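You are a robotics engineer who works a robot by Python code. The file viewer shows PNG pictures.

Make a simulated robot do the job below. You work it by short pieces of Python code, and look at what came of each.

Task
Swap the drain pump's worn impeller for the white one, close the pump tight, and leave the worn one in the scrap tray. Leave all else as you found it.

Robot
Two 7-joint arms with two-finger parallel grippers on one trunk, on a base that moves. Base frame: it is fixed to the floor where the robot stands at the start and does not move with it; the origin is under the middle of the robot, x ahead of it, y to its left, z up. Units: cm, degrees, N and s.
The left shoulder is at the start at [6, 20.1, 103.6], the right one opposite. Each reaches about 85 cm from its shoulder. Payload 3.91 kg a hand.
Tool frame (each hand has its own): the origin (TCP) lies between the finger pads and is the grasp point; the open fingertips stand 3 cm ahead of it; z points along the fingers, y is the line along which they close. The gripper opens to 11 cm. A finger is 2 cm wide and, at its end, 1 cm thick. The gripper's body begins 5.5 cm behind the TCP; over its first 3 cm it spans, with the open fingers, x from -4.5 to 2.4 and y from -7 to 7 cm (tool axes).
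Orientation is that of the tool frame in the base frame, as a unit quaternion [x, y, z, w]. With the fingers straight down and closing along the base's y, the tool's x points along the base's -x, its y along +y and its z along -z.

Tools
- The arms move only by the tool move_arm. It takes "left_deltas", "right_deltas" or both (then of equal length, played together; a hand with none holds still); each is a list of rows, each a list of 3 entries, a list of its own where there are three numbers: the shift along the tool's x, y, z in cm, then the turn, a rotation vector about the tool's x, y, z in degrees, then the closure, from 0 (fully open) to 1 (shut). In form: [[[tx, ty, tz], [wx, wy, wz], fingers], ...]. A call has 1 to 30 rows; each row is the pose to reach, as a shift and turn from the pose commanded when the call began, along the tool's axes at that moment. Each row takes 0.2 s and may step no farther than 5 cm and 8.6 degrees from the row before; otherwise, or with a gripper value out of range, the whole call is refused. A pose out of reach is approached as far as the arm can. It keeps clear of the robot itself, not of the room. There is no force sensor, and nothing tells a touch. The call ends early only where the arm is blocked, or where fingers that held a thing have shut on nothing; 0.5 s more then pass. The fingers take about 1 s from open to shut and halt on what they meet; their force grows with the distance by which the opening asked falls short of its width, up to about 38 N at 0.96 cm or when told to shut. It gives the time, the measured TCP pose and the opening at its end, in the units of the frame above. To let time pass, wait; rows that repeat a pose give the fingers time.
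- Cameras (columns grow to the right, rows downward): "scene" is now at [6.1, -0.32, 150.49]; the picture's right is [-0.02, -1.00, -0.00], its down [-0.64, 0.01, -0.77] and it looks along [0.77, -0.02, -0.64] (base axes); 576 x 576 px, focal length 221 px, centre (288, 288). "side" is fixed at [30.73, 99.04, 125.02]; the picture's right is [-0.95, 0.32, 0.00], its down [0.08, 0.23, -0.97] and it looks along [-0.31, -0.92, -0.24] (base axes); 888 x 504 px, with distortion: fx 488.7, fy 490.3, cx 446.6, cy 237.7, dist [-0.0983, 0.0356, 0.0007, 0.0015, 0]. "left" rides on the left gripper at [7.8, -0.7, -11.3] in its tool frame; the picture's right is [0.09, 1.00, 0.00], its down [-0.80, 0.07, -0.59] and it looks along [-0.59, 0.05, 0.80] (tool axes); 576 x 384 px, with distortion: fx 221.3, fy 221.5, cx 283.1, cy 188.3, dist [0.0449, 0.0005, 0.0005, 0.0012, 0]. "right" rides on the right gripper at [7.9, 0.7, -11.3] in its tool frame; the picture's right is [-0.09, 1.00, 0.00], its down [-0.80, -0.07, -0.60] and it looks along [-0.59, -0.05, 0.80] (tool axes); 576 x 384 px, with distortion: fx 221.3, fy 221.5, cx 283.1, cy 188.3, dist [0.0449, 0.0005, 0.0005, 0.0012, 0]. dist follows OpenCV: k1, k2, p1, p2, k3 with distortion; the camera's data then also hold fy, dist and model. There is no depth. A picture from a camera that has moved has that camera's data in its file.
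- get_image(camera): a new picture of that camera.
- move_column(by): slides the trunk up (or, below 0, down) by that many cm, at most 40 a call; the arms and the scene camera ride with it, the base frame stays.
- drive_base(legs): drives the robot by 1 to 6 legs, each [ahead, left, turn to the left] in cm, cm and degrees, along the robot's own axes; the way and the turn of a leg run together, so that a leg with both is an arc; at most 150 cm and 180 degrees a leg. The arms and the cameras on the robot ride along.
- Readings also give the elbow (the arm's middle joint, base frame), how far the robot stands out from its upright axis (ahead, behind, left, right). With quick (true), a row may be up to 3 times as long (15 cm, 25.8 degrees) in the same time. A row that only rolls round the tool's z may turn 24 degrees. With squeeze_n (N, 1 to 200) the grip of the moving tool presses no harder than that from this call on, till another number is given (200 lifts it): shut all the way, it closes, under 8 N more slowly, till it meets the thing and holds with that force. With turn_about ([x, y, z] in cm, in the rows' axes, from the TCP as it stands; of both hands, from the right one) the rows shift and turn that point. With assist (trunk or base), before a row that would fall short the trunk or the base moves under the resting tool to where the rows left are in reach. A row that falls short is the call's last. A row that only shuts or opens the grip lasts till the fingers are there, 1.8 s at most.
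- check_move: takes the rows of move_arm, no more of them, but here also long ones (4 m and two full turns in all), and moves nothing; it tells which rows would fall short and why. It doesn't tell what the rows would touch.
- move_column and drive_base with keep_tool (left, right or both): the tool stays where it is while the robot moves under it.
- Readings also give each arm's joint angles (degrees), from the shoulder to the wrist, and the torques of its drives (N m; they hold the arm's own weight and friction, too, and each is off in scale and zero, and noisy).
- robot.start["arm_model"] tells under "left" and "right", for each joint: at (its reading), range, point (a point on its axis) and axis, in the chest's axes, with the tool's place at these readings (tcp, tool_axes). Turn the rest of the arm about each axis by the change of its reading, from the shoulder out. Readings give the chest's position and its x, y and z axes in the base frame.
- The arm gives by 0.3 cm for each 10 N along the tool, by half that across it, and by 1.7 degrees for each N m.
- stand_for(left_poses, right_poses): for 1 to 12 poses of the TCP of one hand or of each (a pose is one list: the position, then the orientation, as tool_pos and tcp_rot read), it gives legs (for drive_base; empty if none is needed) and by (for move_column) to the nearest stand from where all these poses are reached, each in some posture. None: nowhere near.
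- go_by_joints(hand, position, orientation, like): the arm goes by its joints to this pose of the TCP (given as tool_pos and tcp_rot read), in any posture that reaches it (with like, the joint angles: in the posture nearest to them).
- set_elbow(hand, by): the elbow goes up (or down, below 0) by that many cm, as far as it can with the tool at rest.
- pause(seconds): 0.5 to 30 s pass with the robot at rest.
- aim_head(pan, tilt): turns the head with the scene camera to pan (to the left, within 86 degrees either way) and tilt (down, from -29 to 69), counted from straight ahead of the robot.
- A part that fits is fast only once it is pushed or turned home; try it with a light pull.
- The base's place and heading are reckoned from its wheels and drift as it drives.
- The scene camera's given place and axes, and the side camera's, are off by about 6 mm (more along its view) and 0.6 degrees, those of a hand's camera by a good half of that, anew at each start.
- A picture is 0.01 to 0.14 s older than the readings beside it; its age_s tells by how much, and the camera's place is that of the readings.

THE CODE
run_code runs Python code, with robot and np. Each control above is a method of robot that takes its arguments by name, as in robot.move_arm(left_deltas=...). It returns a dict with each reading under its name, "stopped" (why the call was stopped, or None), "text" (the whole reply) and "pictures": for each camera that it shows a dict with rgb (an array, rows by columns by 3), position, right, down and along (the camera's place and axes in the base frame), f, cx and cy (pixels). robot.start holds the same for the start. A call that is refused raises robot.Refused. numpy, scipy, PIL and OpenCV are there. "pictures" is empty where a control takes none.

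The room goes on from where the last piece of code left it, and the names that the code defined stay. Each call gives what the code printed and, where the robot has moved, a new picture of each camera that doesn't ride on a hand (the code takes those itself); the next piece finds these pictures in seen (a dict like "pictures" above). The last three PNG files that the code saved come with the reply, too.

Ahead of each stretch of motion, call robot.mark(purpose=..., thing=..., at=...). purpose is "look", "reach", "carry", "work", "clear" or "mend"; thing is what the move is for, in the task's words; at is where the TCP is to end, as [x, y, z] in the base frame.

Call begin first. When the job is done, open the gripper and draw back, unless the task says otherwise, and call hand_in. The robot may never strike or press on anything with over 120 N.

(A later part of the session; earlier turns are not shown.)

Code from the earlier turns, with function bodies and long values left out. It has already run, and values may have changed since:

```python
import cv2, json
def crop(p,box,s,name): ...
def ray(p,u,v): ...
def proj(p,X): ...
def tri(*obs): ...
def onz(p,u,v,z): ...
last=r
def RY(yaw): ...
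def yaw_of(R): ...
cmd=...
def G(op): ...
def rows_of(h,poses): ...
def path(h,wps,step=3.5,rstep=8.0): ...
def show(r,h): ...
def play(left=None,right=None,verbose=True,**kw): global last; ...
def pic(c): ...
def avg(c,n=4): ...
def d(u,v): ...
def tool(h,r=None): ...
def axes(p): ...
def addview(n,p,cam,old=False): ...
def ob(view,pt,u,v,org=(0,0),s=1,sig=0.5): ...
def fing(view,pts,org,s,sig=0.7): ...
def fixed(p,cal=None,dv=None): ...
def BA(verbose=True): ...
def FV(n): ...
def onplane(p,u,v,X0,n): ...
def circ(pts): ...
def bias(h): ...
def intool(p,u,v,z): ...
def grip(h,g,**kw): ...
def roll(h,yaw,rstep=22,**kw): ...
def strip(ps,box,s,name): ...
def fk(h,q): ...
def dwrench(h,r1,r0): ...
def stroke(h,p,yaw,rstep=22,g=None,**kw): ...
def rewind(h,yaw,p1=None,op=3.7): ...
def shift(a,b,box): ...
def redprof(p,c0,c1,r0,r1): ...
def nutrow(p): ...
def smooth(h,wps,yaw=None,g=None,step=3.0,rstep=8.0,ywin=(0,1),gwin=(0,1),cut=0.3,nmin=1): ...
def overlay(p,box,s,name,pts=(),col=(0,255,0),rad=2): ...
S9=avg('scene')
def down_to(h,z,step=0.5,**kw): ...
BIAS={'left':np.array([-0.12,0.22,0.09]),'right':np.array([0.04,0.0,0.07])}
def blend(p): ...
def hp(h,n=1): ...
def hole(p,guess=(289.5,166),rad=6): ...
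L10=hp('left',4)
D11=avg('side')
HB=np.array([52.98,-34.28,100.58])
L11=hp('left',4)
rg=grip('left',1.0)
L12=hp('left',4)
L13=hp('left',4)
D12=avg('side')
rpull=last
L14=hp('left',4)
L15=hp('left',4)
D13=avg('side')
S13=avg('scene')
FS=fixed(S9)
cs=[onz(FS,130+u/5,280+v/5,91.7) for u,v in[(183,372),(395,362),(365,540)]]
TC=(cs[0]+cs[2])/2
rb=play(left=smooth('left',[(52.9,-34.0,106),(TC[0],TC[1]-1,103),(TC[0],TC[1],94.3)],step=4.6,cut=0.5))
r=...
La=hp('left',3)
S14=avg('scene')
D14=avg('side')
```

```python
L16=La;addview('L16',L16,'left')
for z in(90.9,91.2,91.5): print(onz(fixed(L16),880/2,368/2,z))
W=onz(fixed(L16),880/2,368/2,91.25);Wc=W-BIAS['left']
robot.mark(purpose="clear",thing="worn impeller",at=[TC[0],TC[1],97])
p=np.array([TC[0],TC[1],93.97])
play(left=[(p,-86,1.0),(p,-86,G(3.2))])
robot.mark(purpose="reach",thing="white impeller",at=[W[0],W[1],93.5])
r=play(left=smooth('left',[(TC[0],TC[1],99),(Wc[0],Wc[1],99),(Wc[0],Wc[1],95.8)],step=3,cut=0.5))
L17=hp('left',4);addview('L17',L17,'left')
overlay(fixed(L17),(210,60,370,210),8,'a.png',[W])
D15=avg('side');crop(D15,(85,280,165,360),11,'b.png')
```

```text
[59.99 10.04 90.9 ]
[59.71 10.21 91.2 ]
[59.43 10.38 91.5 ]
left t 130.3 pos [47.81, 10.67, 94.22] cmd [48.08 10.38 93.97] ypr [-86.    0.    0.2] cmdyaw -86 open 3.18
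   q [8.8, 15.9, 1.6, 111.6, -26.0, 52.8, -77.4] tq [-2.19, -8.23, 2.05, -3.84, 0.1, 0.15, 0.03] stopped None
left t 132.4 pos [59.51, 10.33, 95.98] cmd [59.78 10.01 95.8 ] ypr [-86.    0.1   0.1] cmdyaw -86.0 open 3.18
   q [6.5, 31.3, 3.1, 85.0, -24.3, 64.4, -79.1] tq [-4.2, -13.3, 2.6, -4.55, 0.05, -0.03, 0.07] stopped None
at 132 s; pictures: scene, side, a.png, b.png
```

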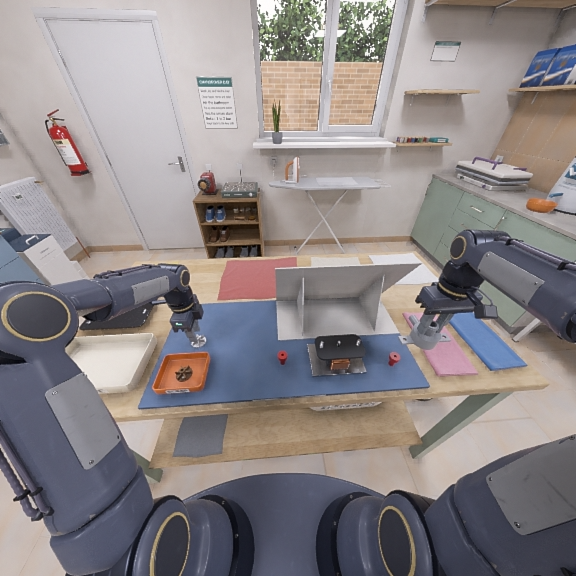

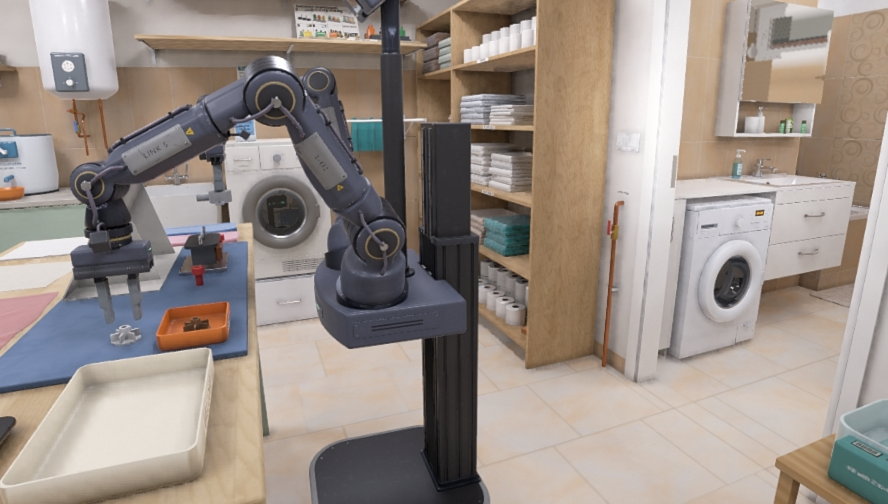

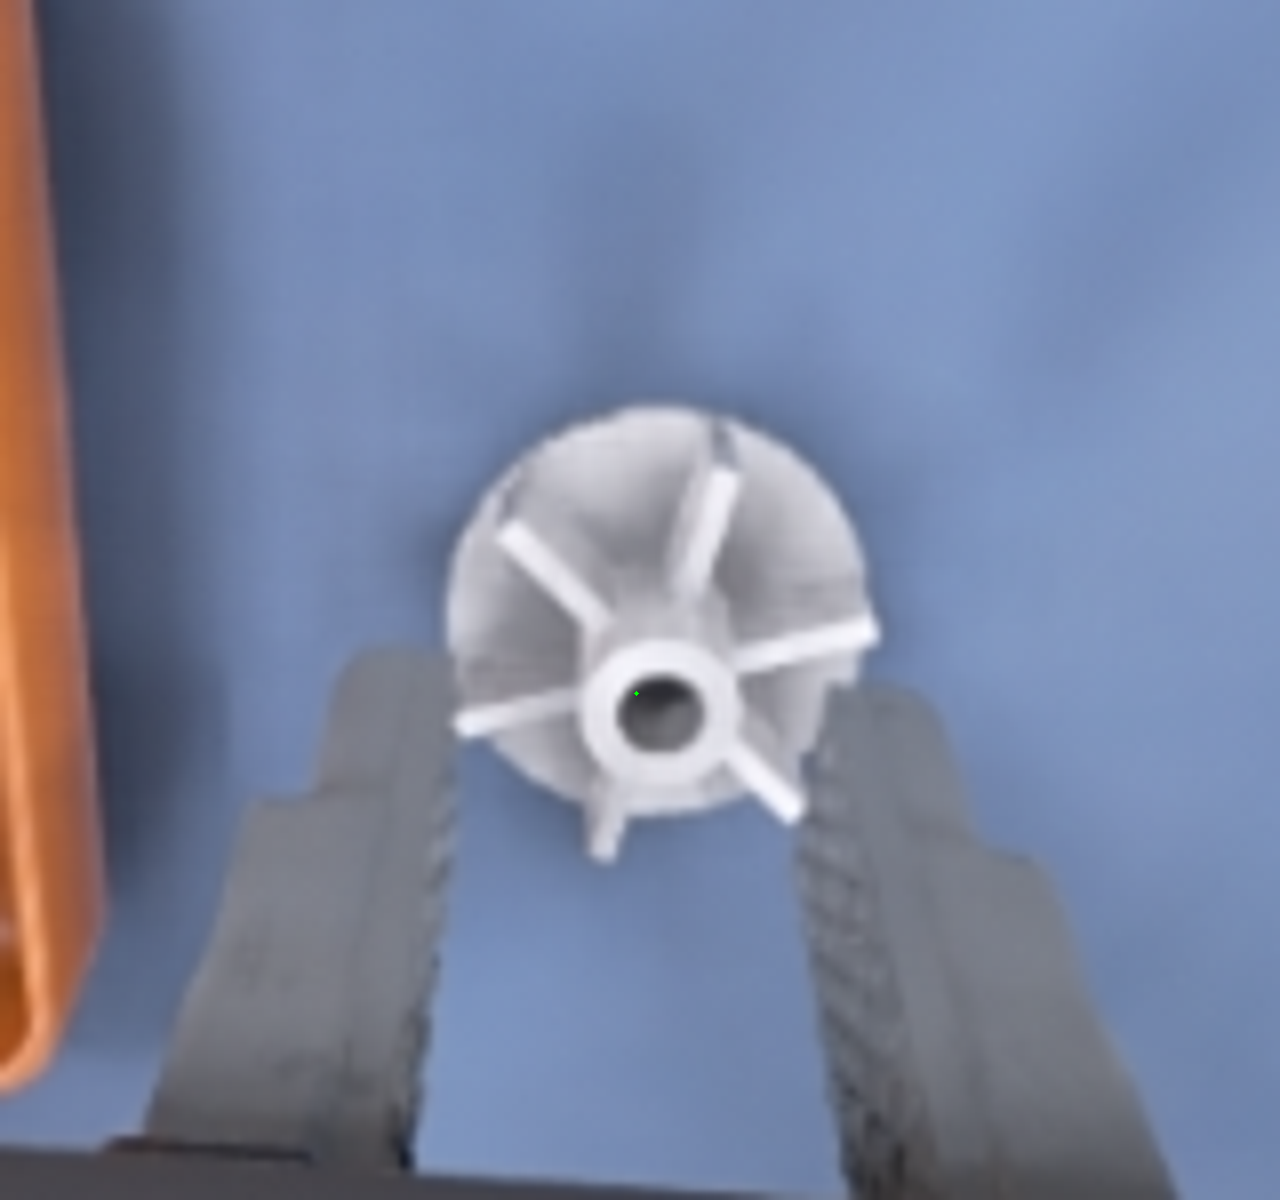

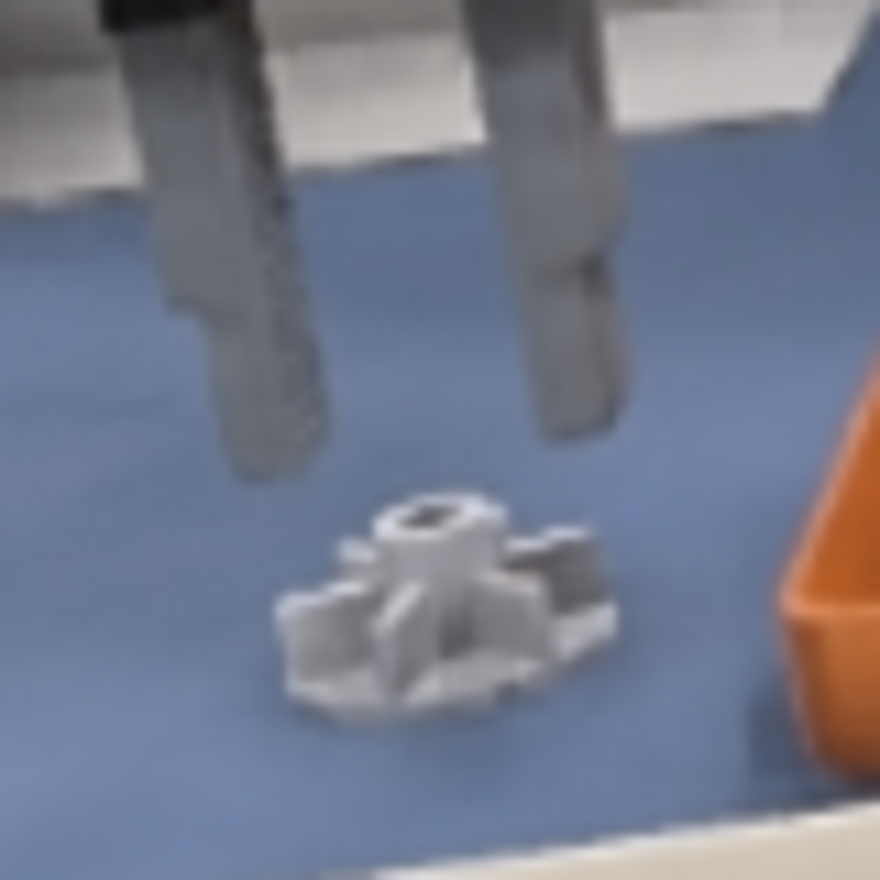

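```python
def circ_r(p,uvs,rad):
    z=3
    for _ in range(8):
        pts=np.array([intool(p,u,v,z) for u,v in uvs])[:,:2];A=np.c_[2*pts,np.ones(len(pts))];s=np.linalg.lstsq(A,(pts**2).sum(1),rcond=None)[0]
        r=np.sqrt(s[2]+s[0]**2+s[1]**2);z=(z+11.5)*rad/r-11.5
    return np.array([s[0],s[1],z]).round(3)
cv=lambda l,o,s:[(o[0]+u/s,o[1]+v/s) for u,v in l]
print('worn vanes L10',circ_r(L10,cv([(451,487),(645,393),(819,520),(786,712),(605,786),(441,677)],(210,60),8),2.28),L10['T'][0],L10['T0'][0])
print('white vanes',circ_r(L17,cv([(507,528),(727,470),(878,627),(799,817),(601,861),(456,726)],(210,60),8),2.28),L17['T'][0],L17['T0'][0])
print('worn disc',circ_r(L10,cv([(425,550),(520,378),(600,350),(760,402),(826,570),(670,735),(540,725)],(210,60),8),2.34))
print('white disc',circ_r(L17,cv([(446,620),(560,432),(660,405),(800,464),(866,580),(680,813),(540,787)],(210,60),8),2.34))
print('tri',tri((fixed(L17),210+661/8,60+713/8),(fixed(L16),880/2,368/2)))
for z in(2.0,2.2,2.4): print(z,'L11 hub',intool(L11,235+272/5,75+415/5,z).round(2),'L12',intool(L12,235+(822-550)/5,75+414/5,z).round(2))
for z in(4.5,4.7,4.9): print(z,intool(L17,210+661/8,60+713/8,z).round(2))
def enh(p,g=0.55):
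    q=dict(p);q['rgb']=(255*(p['rgb']/255.)**g).astype(np.uint8);return q
strip([enh(L11),enh(L12)],(250,105,330,185),11,'a.png')
```

```text
worn vanes L10 [-0.127 -0.031  7.07 ] [ 52.873 -33.985 104.542] [ 52.81 -33.95 104.43]
white vanes [-0.33   0.368  5.644] [59.615 10.26  95.917] [59.51 10.33 95.98]
worn disc [-0.102 -0.036  8.293]
white disc [-0.225  0.297  6.732]
tri (array([59.99,  9.97, 90.92]), [0.07, 0.07])
2.0 L11 hub [ 0.38 -0.04  2.  ] L12 [ 0.4  -0.04  2.  ]
2.2 L11 hub [ 0.28 -0.02  2.2 ] L12 [ 0.29 -0.03  2.2 ]
2.4 L11 hub [ 0.17 -0.01  2.4 ] L12 [ 0.18 -0.01  2.4 ]
4.5 [-0.15  0.31  4.5 ]
4.7 [-0.25  0.32  4.7 ]
4.9 [-0.35  0.34  4.9 ]
at 132 s; pictures: a.png
```

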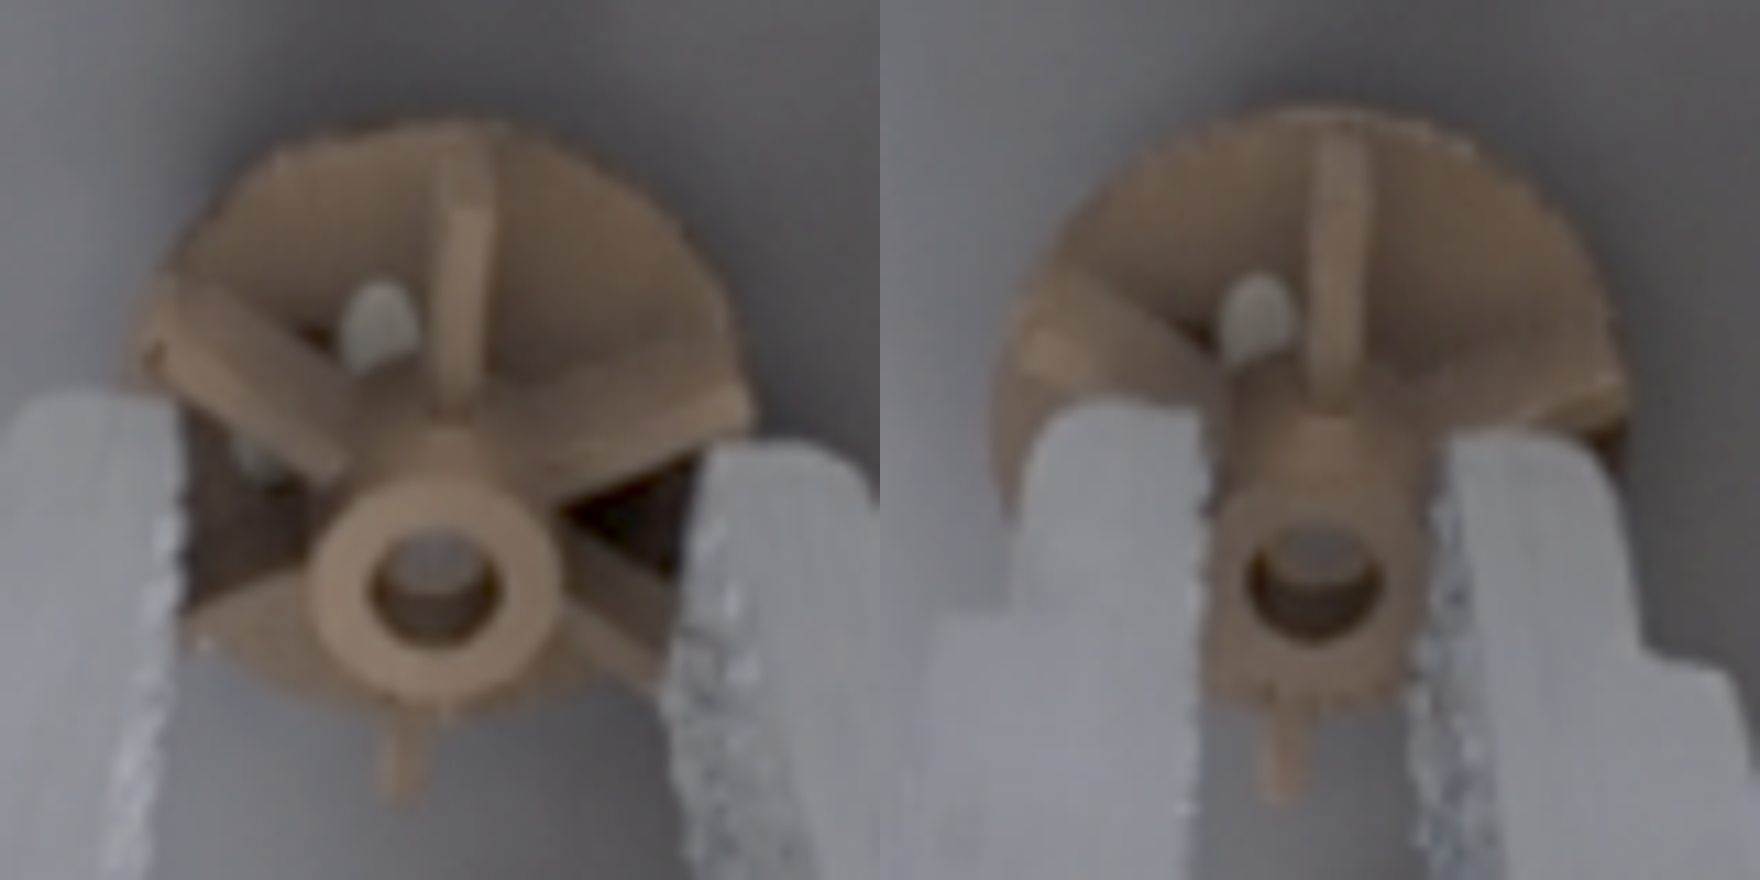

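```python
print('L11 vanes',circ_r(L11,cv([(150,340),(467,204),(750,403),(403,806),(188,628)],(250,105),11),2.28),L11['T'][0],L11['T0'][0])
print('L11 disc',circ_r(L11,cv([(125,350),(280,156),(450,116),(620,172),(728,310),(480,716),(330,706)],(250,105),11),2.34))
print('L12 disc',circ_r(L12,cv([(110,420),(170,235),(440,103),(600,148),(738,350)],(250,105),11),2.34))
for p,uv in((L11,[(235+319/5,75+28/5)]),(L10,[(210+683/8,60+100/8)])):
    print(onz(fixed(p),*uv[0],98.18))
strip([enh(L11),enh(L12),enh(L13)],(235,55,345,215),5,'a.png')
```

```text
L11 vanes [-0.142  0.13   3.876] [ 52.833 -34.075 100.682] [ 52.77 -34.11 100.71]
L11 disc [0.021 0.019 4.768]
L12 disc [-0.02  -0.011  5.23 ]
[ 52.49 -28.94  98.18]
[ 52.5  -29.05  98.18]
at 132 s; pictures: a.png
```

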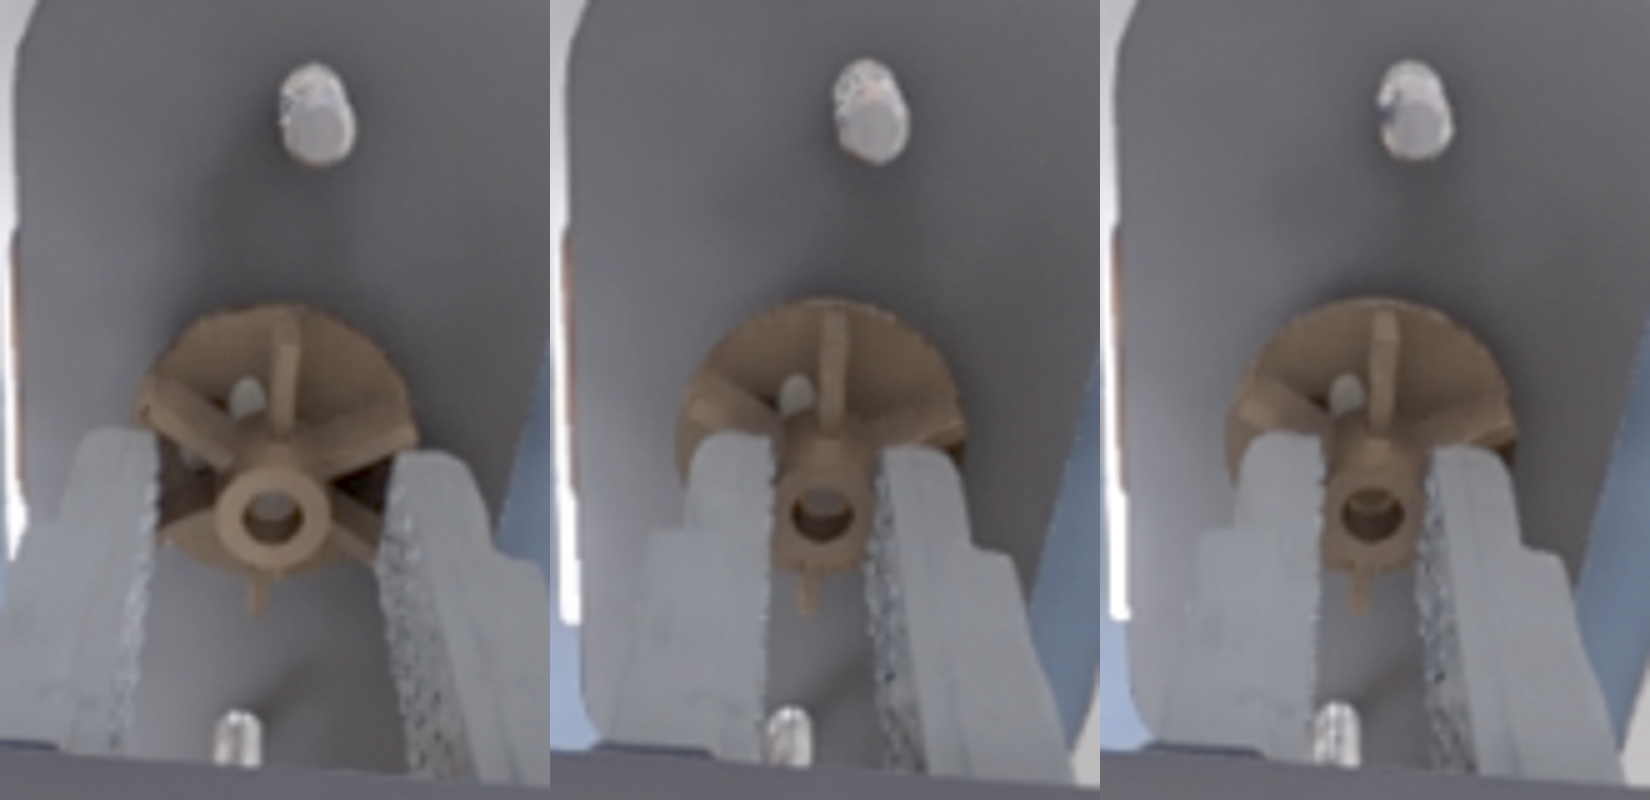

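```python
p=cmd['left']['p']+[0.345,-0.22,0];p[2]=93.72
robot.mark(purpose="reach",thing="white impeller",at=list(p))
r0=last
rb=play(left=[(p+[0,0,1.4],-86,G(3.2)),(p+[0,0,0.6],-86,G(3.2)),(p,-86,G(3.2))]);print(dwrench('left',rb,r0))
L18=hp('left',4)
rg=grip('left',1.0);print(dwrench('left',rg,rb))
L19=hp('left',4)
strip([enh(L12),L18,L19],(250,105,330,185),7,'a.png')
print(hole(L18,(289.4,158),5.5),hole(L19,(289.4,158),5.5),hole(L15,(289.4,158),5.5))
```

```text
left t 133.4 pos [59.86, 9.95, 93.73] cmd [60.12  9.79 93.72] ypr [-86.    0.1   0.1] cmdyaw -86 open 3.17
   q [6.8, 33.6, 2.8, 85.5, -24.9, 61.6, -78.4] tq [-3.95, -13.05, 2.54, -4.04, 0.07, -0.16, 0.09] stopped None
[-1.86 -0.15 -1.35 -0.   -0.51  0.02]
left t 134.1 pos [59.86, 9.92, 93.75] cmd [60.12  9.79 93.72] ypr [-86.    0.1   0.1] cmdyaw -86 open 1.46
   q [6.8, 33.6, 2.8, 85.5, -24.9, 61.7, -78.4] tq [-4.39, -12.12, 2.43, -4.25, 0.15, 0.2, 0.09] stopped None
[ 4.03 -0.4  -0.03  0.06  1.2   0.01]
[288.58412422 157.89397489] [289.03593143 157.56229443] [290.32240284 158.11846039]
at 134 s; pictures: scene, side, a.png
```

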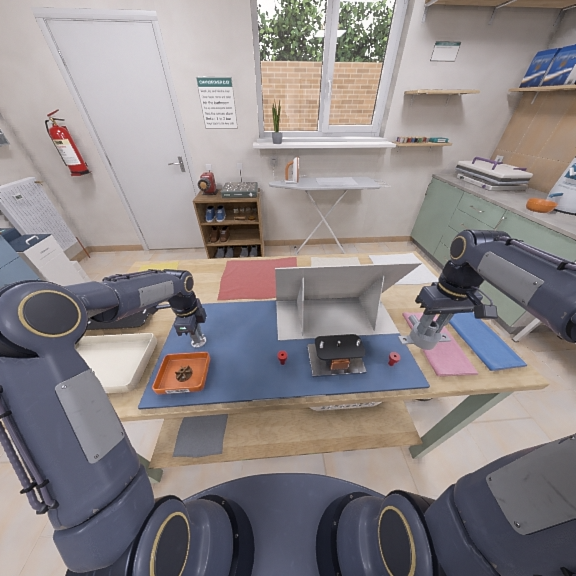

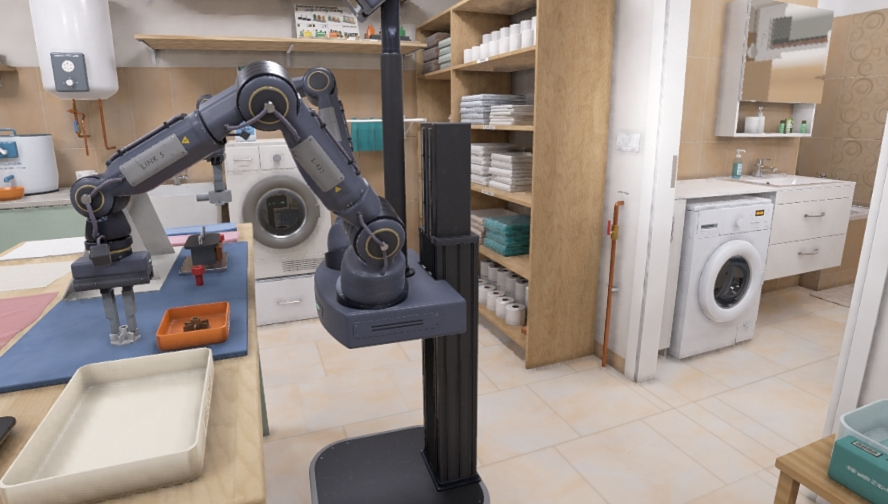

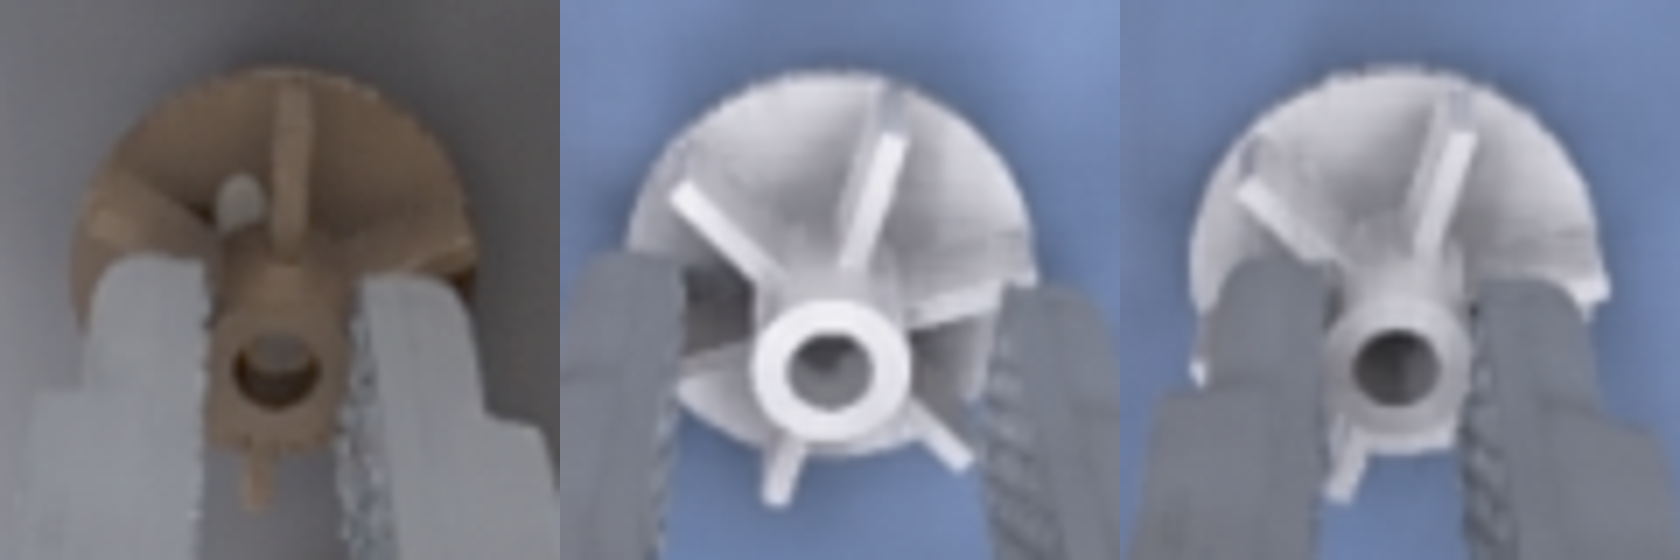

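```python
robot.mark(purpose="carry",thing="white impeller",at=[52.9,-34.1,100.8])
p=cmd['left']['p']
r=play(left=smooth('left',[(p[0],p[1],101),(53,-10,105),(52.98,-34.28,106.3),(52.98,-34.28,104.0)],step=4.6,cut=0.5))
L20=hp('left',4)
strip([enh(L15),enh(L20)],(225,40,355,210),6,'a.png')
print(shift(L15,L20,(282,56,310,86)),shift(L15,L20,(274,181,294,202)),shift(L15,L20,(240,35,350,100)))
D16=avg('side');strip([D13,D16],(165,195,240,275),10,'b.png');print(shift(D13,D16,(172,170,222,215)))
```

```text
left t 138.2 pos [52.82, -34.16, 104.07] cmd [ 52.98 -34.28 104.  ] ypr [-86.    0.1   0.2] cmdyaw -86.0 open 1.46
   q [-40.8, 55.0, 12.8, 58.5, -23.5, 84.1, -30.4] tq [-3.92, -15.34, 2.42, -5.54, 0.1, 0.07, 0.04] stopped None
(array([ 0.36, -2.33]), 0.954) (array([ 0.45, -1.29]), 0.941) (array([ 0.55, -2.28]), 0.994)
(array([ 0.13, -0.24]), 0.997)
at 138 s; pictures: scene, side, a.png, b.png
```

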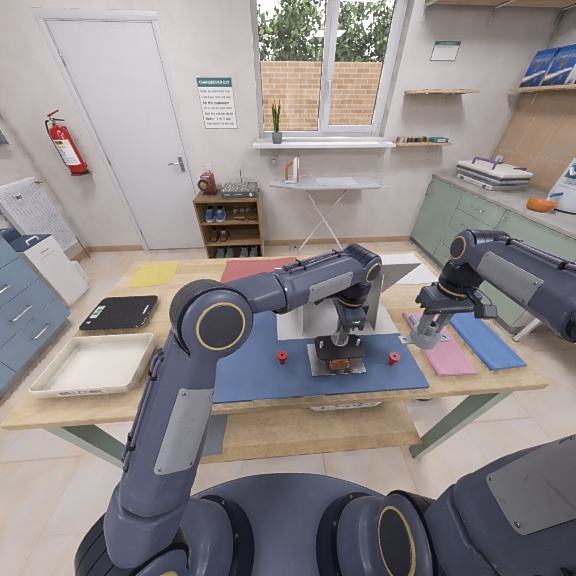

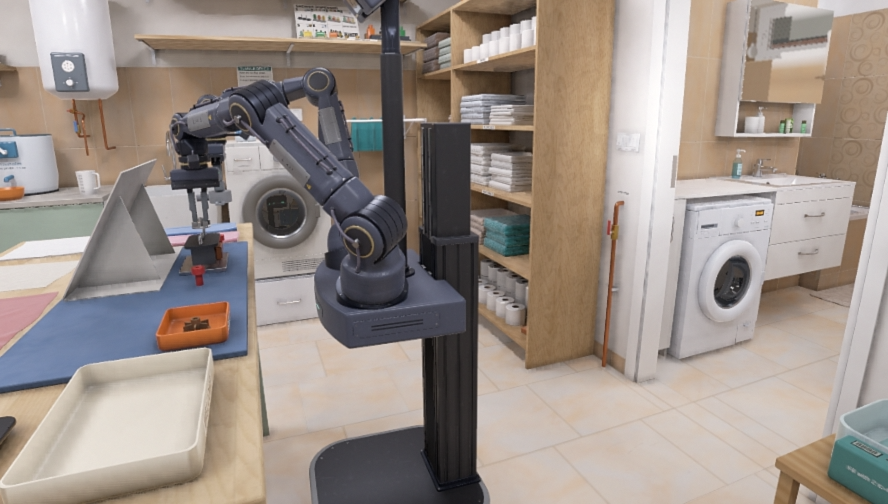

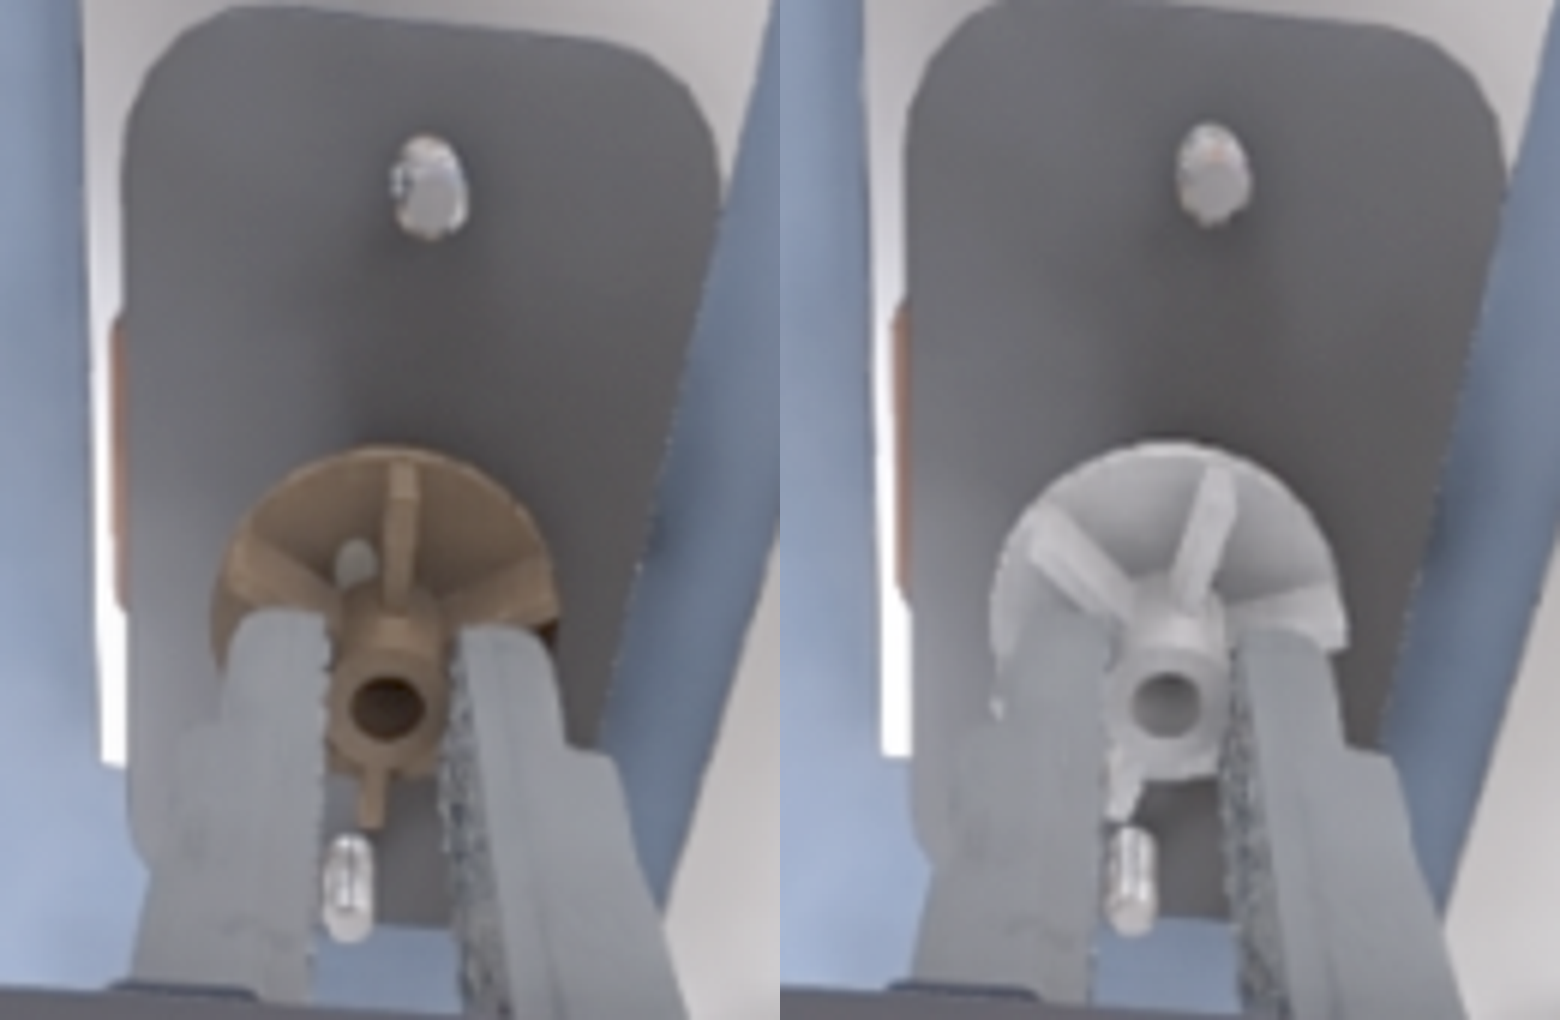

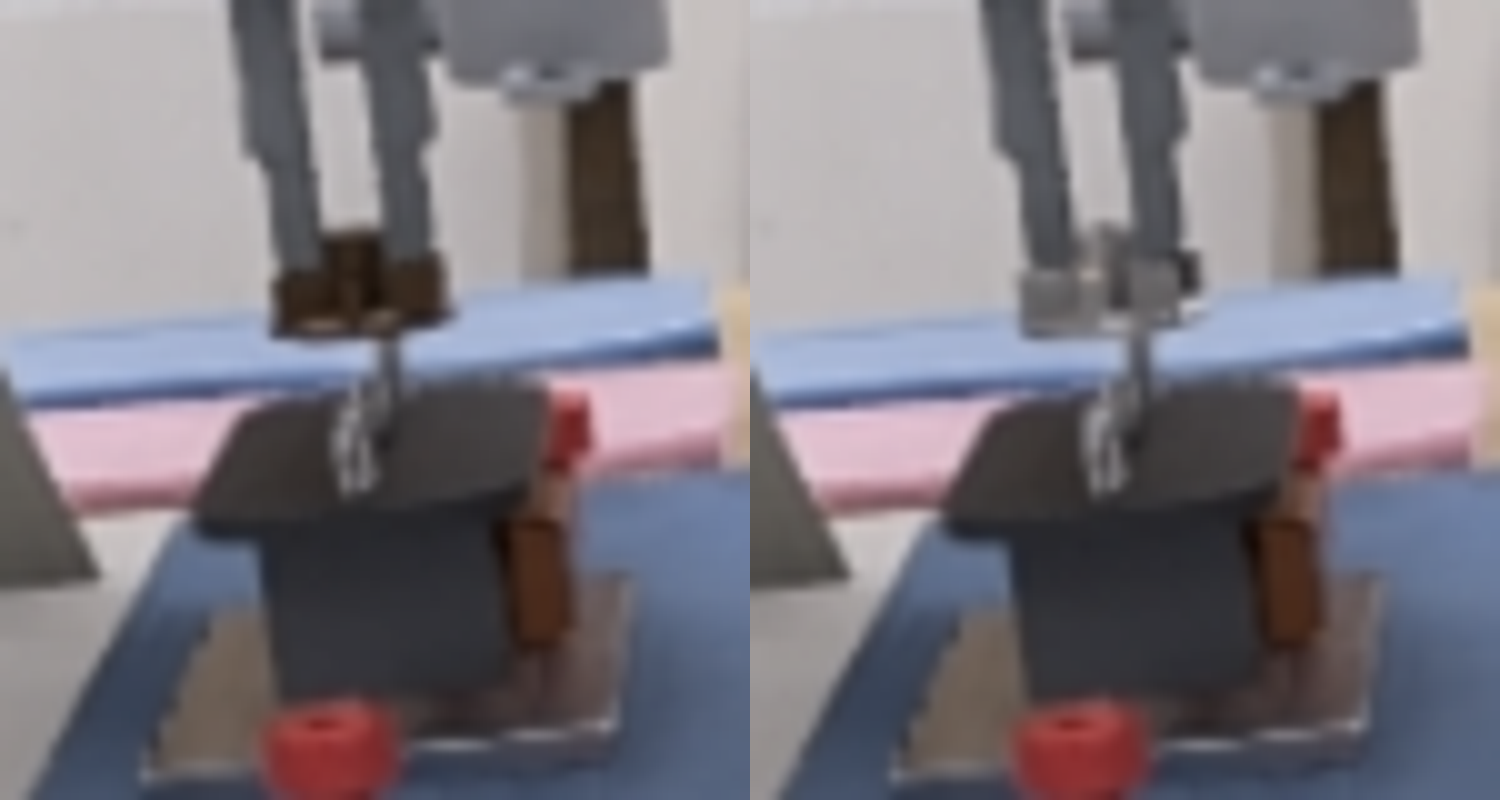

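```python
rb=last
x,y=53.0,-34.21
r=play(left=[(np.array([x,y,z]),-86,1.0) for z in(103.4,103.0,102.7,102.45,102.2)]);w=dwrench('left',r,rb);print(w)
if w[2]>-4:
    r=down_to('left',101.1,0.3);w=dwrench('left',r,rb);print(w)
L21=hp('left',4)
strip([enh(L13),enh(L21)],(225,40,355,210),6,'a.png')
```

```text
left t 139.5 pos [52.83, -34.04, 102.42] cmd [ 53.   -34.21 102.2 ] ypr [-85.8   0.   -0. ] cmdyaw -86 open 1.46
   q [-40.1, 55.4, 12.6, 60.7, -23.7, 81.2, -30.2] tq [-2.28, -14.4, 1.64, -4.05, -0.14, 0.32, 0.04] stopped None
[-2.53  5.41 -4.05 -0.78 -0.57 -0.  ]
at 139 s; pictures: scene, side, a.png
```

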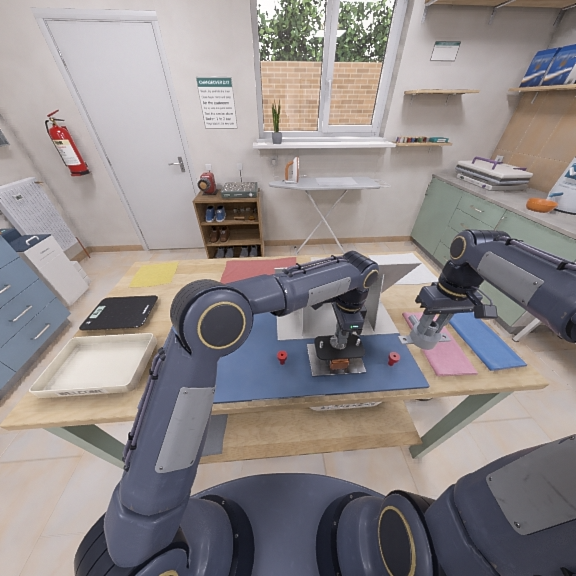

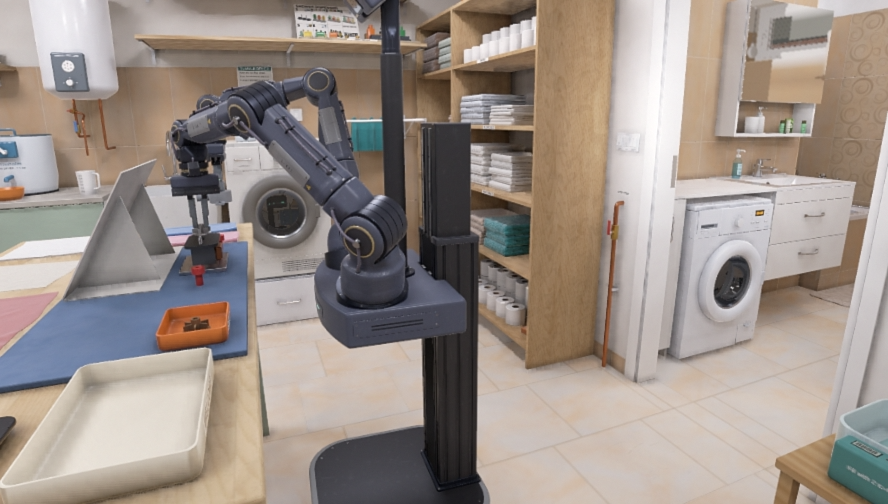

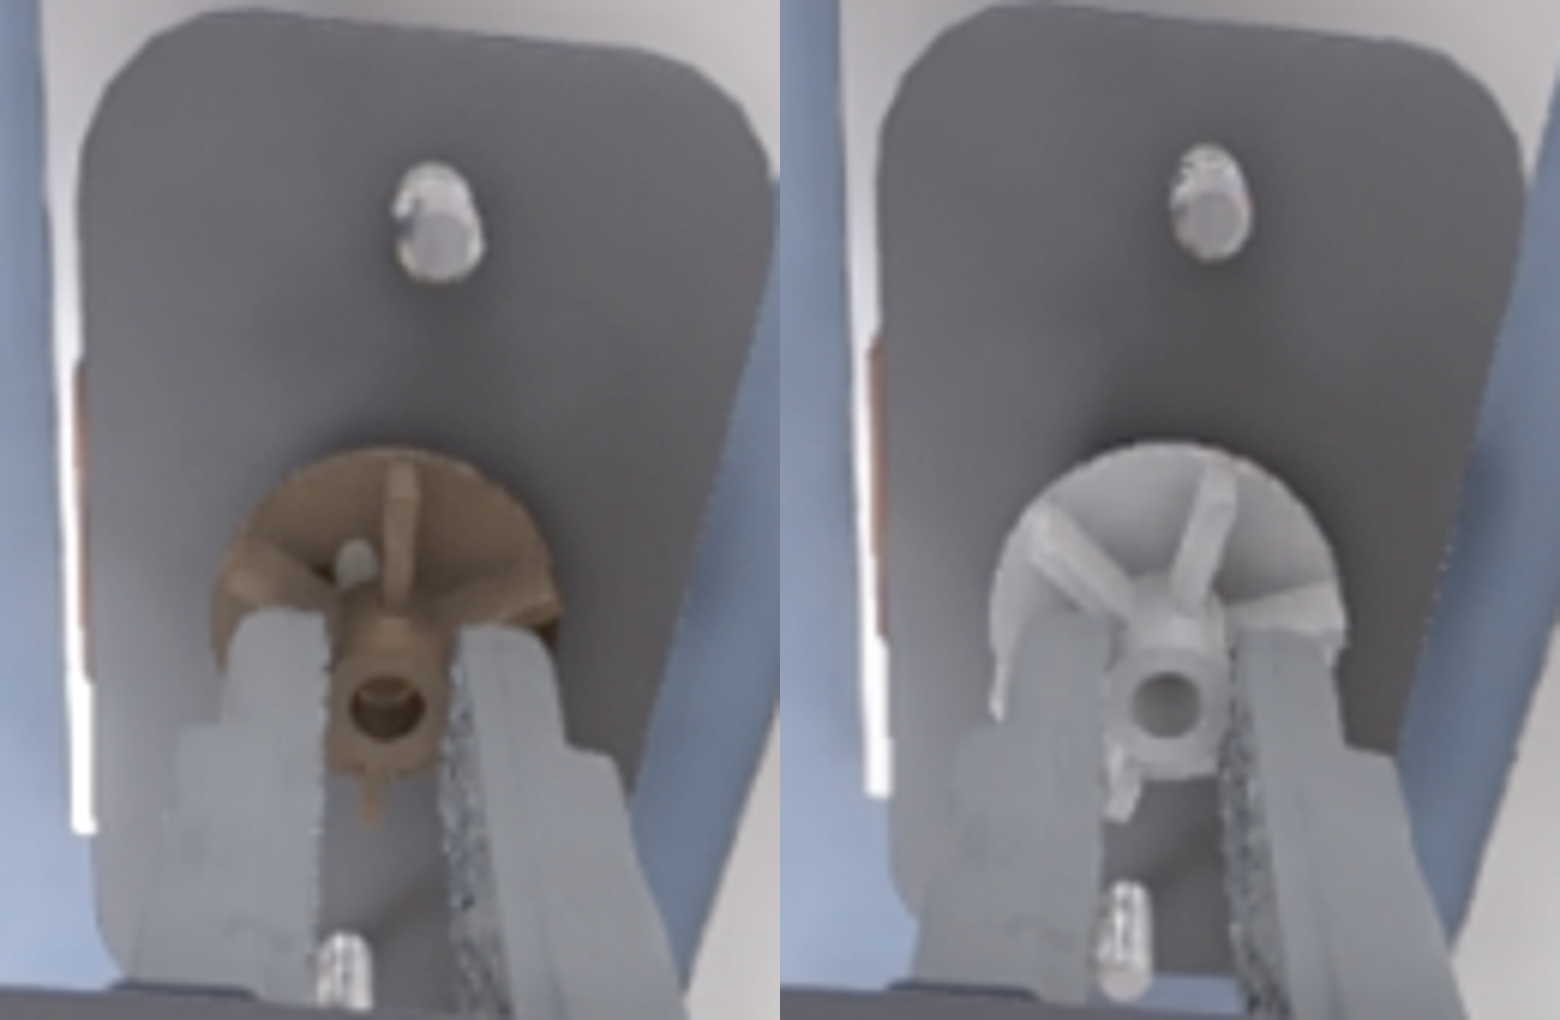

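```python
def dforce(h,r1,r0,dz=5):
    tcp,J,pts,axs=fk(h,r1[h+'_joint angles']);X=tcp-[0,0,dz]
    Jv=np.array([np.cross(a,(X-p)/100) for p,a in zip(pts,axs)]);dt=np.array(r1[h+'_joint torques'])-r0[h+'_joint torques']
    W=np.diag(1/np.array([.4,.5,.3,.3,.1,.1,.05]))
    return np.linalg.lstsq(W@Jv,W@dt,rcond=None)[0].round(1)
print(dforce('left',last,rb))
for a,n in((L12,'L12'),(L13,'L13'),(L14,'L14'),(L21,'L21'),(L20,'L20'),(L15,'L15')):
    g=a['rgb'].mean(2);out=[]
    for bx in((282,50,312,100),(272,179 if n in('L20','L15') else 183,296,208)):
        m=g[bx[1]:bx[3],bx[0]:bx[2]];m=cv2.resize(m,None,fx=6,fy=6,interpolation=cv2.INTER_CUBIC);bg=np.median(m[:60,:30]);mk=(m>bg+22).astype(np.uint8)
        ys,xs=np.nonzero(mk[:,20:-20]);out.append((round(bx[0]+20/6+xs[ys<ys.min()+50].mean()/6,2),round(bx[1]+ys.min()/6,2),round(bx[1]+ys.max()/6,2)))
    print(n,a['cmd'][0][2],a['T0'][0],out)
D17=avg('side');strip([D12,D17,D16],(180,205,225,255),12,'b.png')
```

```text
[ 0.2  1.6 -3.4]
L12 100.58 [ 52.73 -34.16 100.73] [(np.float64(298.37), np.float64(66.83), np.float64(87.17)), (np.float64(283.64), np.float64(196.67), np.float64(207.83))]
L13 101.1 [ 52.79 -34.11 101.12] [(np.float64(297.27), np.float64(67.33), np.float64(86.33)), (np.float64(282.59), np.float64(195.83), np.float64(207.83))]
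L14 101.7 [ 52.79 -34.06 101.64] [(np.float64(296.85), np.float64(65.67), np.float64(83.67)), (np.float64(282.36), np.float64(191.83), np.float64(207.83))]
L21 102.2 [ 52.83 -34.04 102.42] [(np.float64(296.6), np.float64(64.33), np.float64(82.67)), (np.float64(283.18), np.float64(187.33), np.float64(206.33))]
L20 104.0 [ 52.82 -34.16 104.07] [(np.float64(297.03), np.float64(60.67), np.float64(76.5)), (np.float64(284.02), np.float64(179.0), np.float64(195.5))]
L15 104.0 [ 52.76 -34.01 104.  ] [(np.float64(296.49), np.float64(62.67), np.float64(79.0)), (np.float64(283.44), np.float64(179.5), np.float64(196.83))]
at 139 s; pictures: b.png
```

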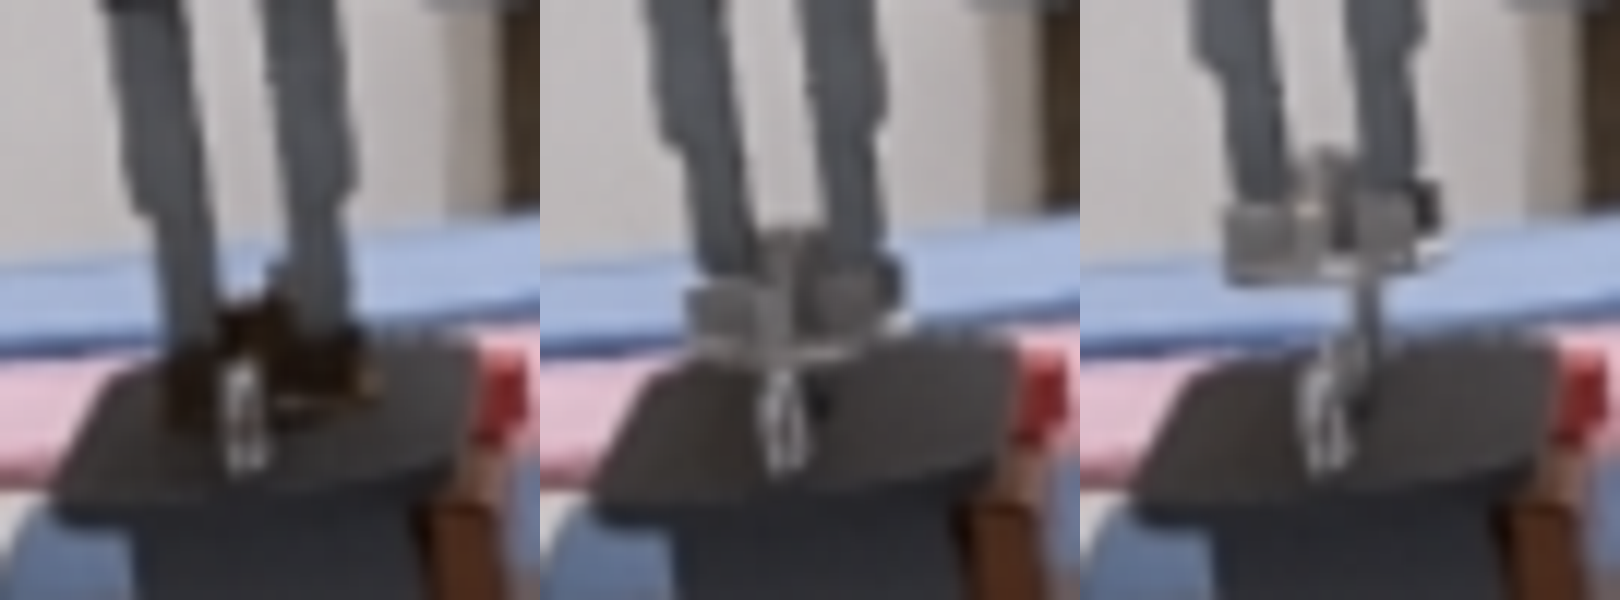

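```python
x,y=53.0,-34.29
r=play(left=[(np.array([x,y,z]),-86,1.0) for z in(102.15,101.95,101.75)]);w=dforce('left',r,rb);print(w)
if w[2]>-6:
    r=down_to('left',101.05,0.25);w=dforce('left',r,rb);print(w)
L22=hp('left',4)
strip([enh(L13),enh(L22)],(225,40,355,210),6,'a.png')
```

```text
left t 140.4 pos [52.81, -34.25, 101.86] cmd [ 53.   -34.29 101.75] ypr [-85.8   0.   -0. ] cmdyaw -86 open 1.46
   q [-40.0, 55.7, 12.5, 61.4, -23.8, 80.3, -30.0] tq [-2.56, -15.16, 1.59, -4.46, -0.22, 0.53, 0.07] stopped None
[ 0.   2.4 -1.6]
left t 141.3 pos [52.88, -34.16, 101.09] cmd [ 53.   -34.29 101.05] ypr [-85.9   0.2   0.2] cmdyaw -86.0 open 1.46
   q [-39.9, 56.1, 12.4, 62.0, -23.9, 79.5, -29.8] tq [-3.48, -15.34, 2.13, -5.06, -0.07, 0.13, 0.08] stopped None
[ 0.3  0.6 -0.8]
at 141 s; pictures: scene, side, a.png
```

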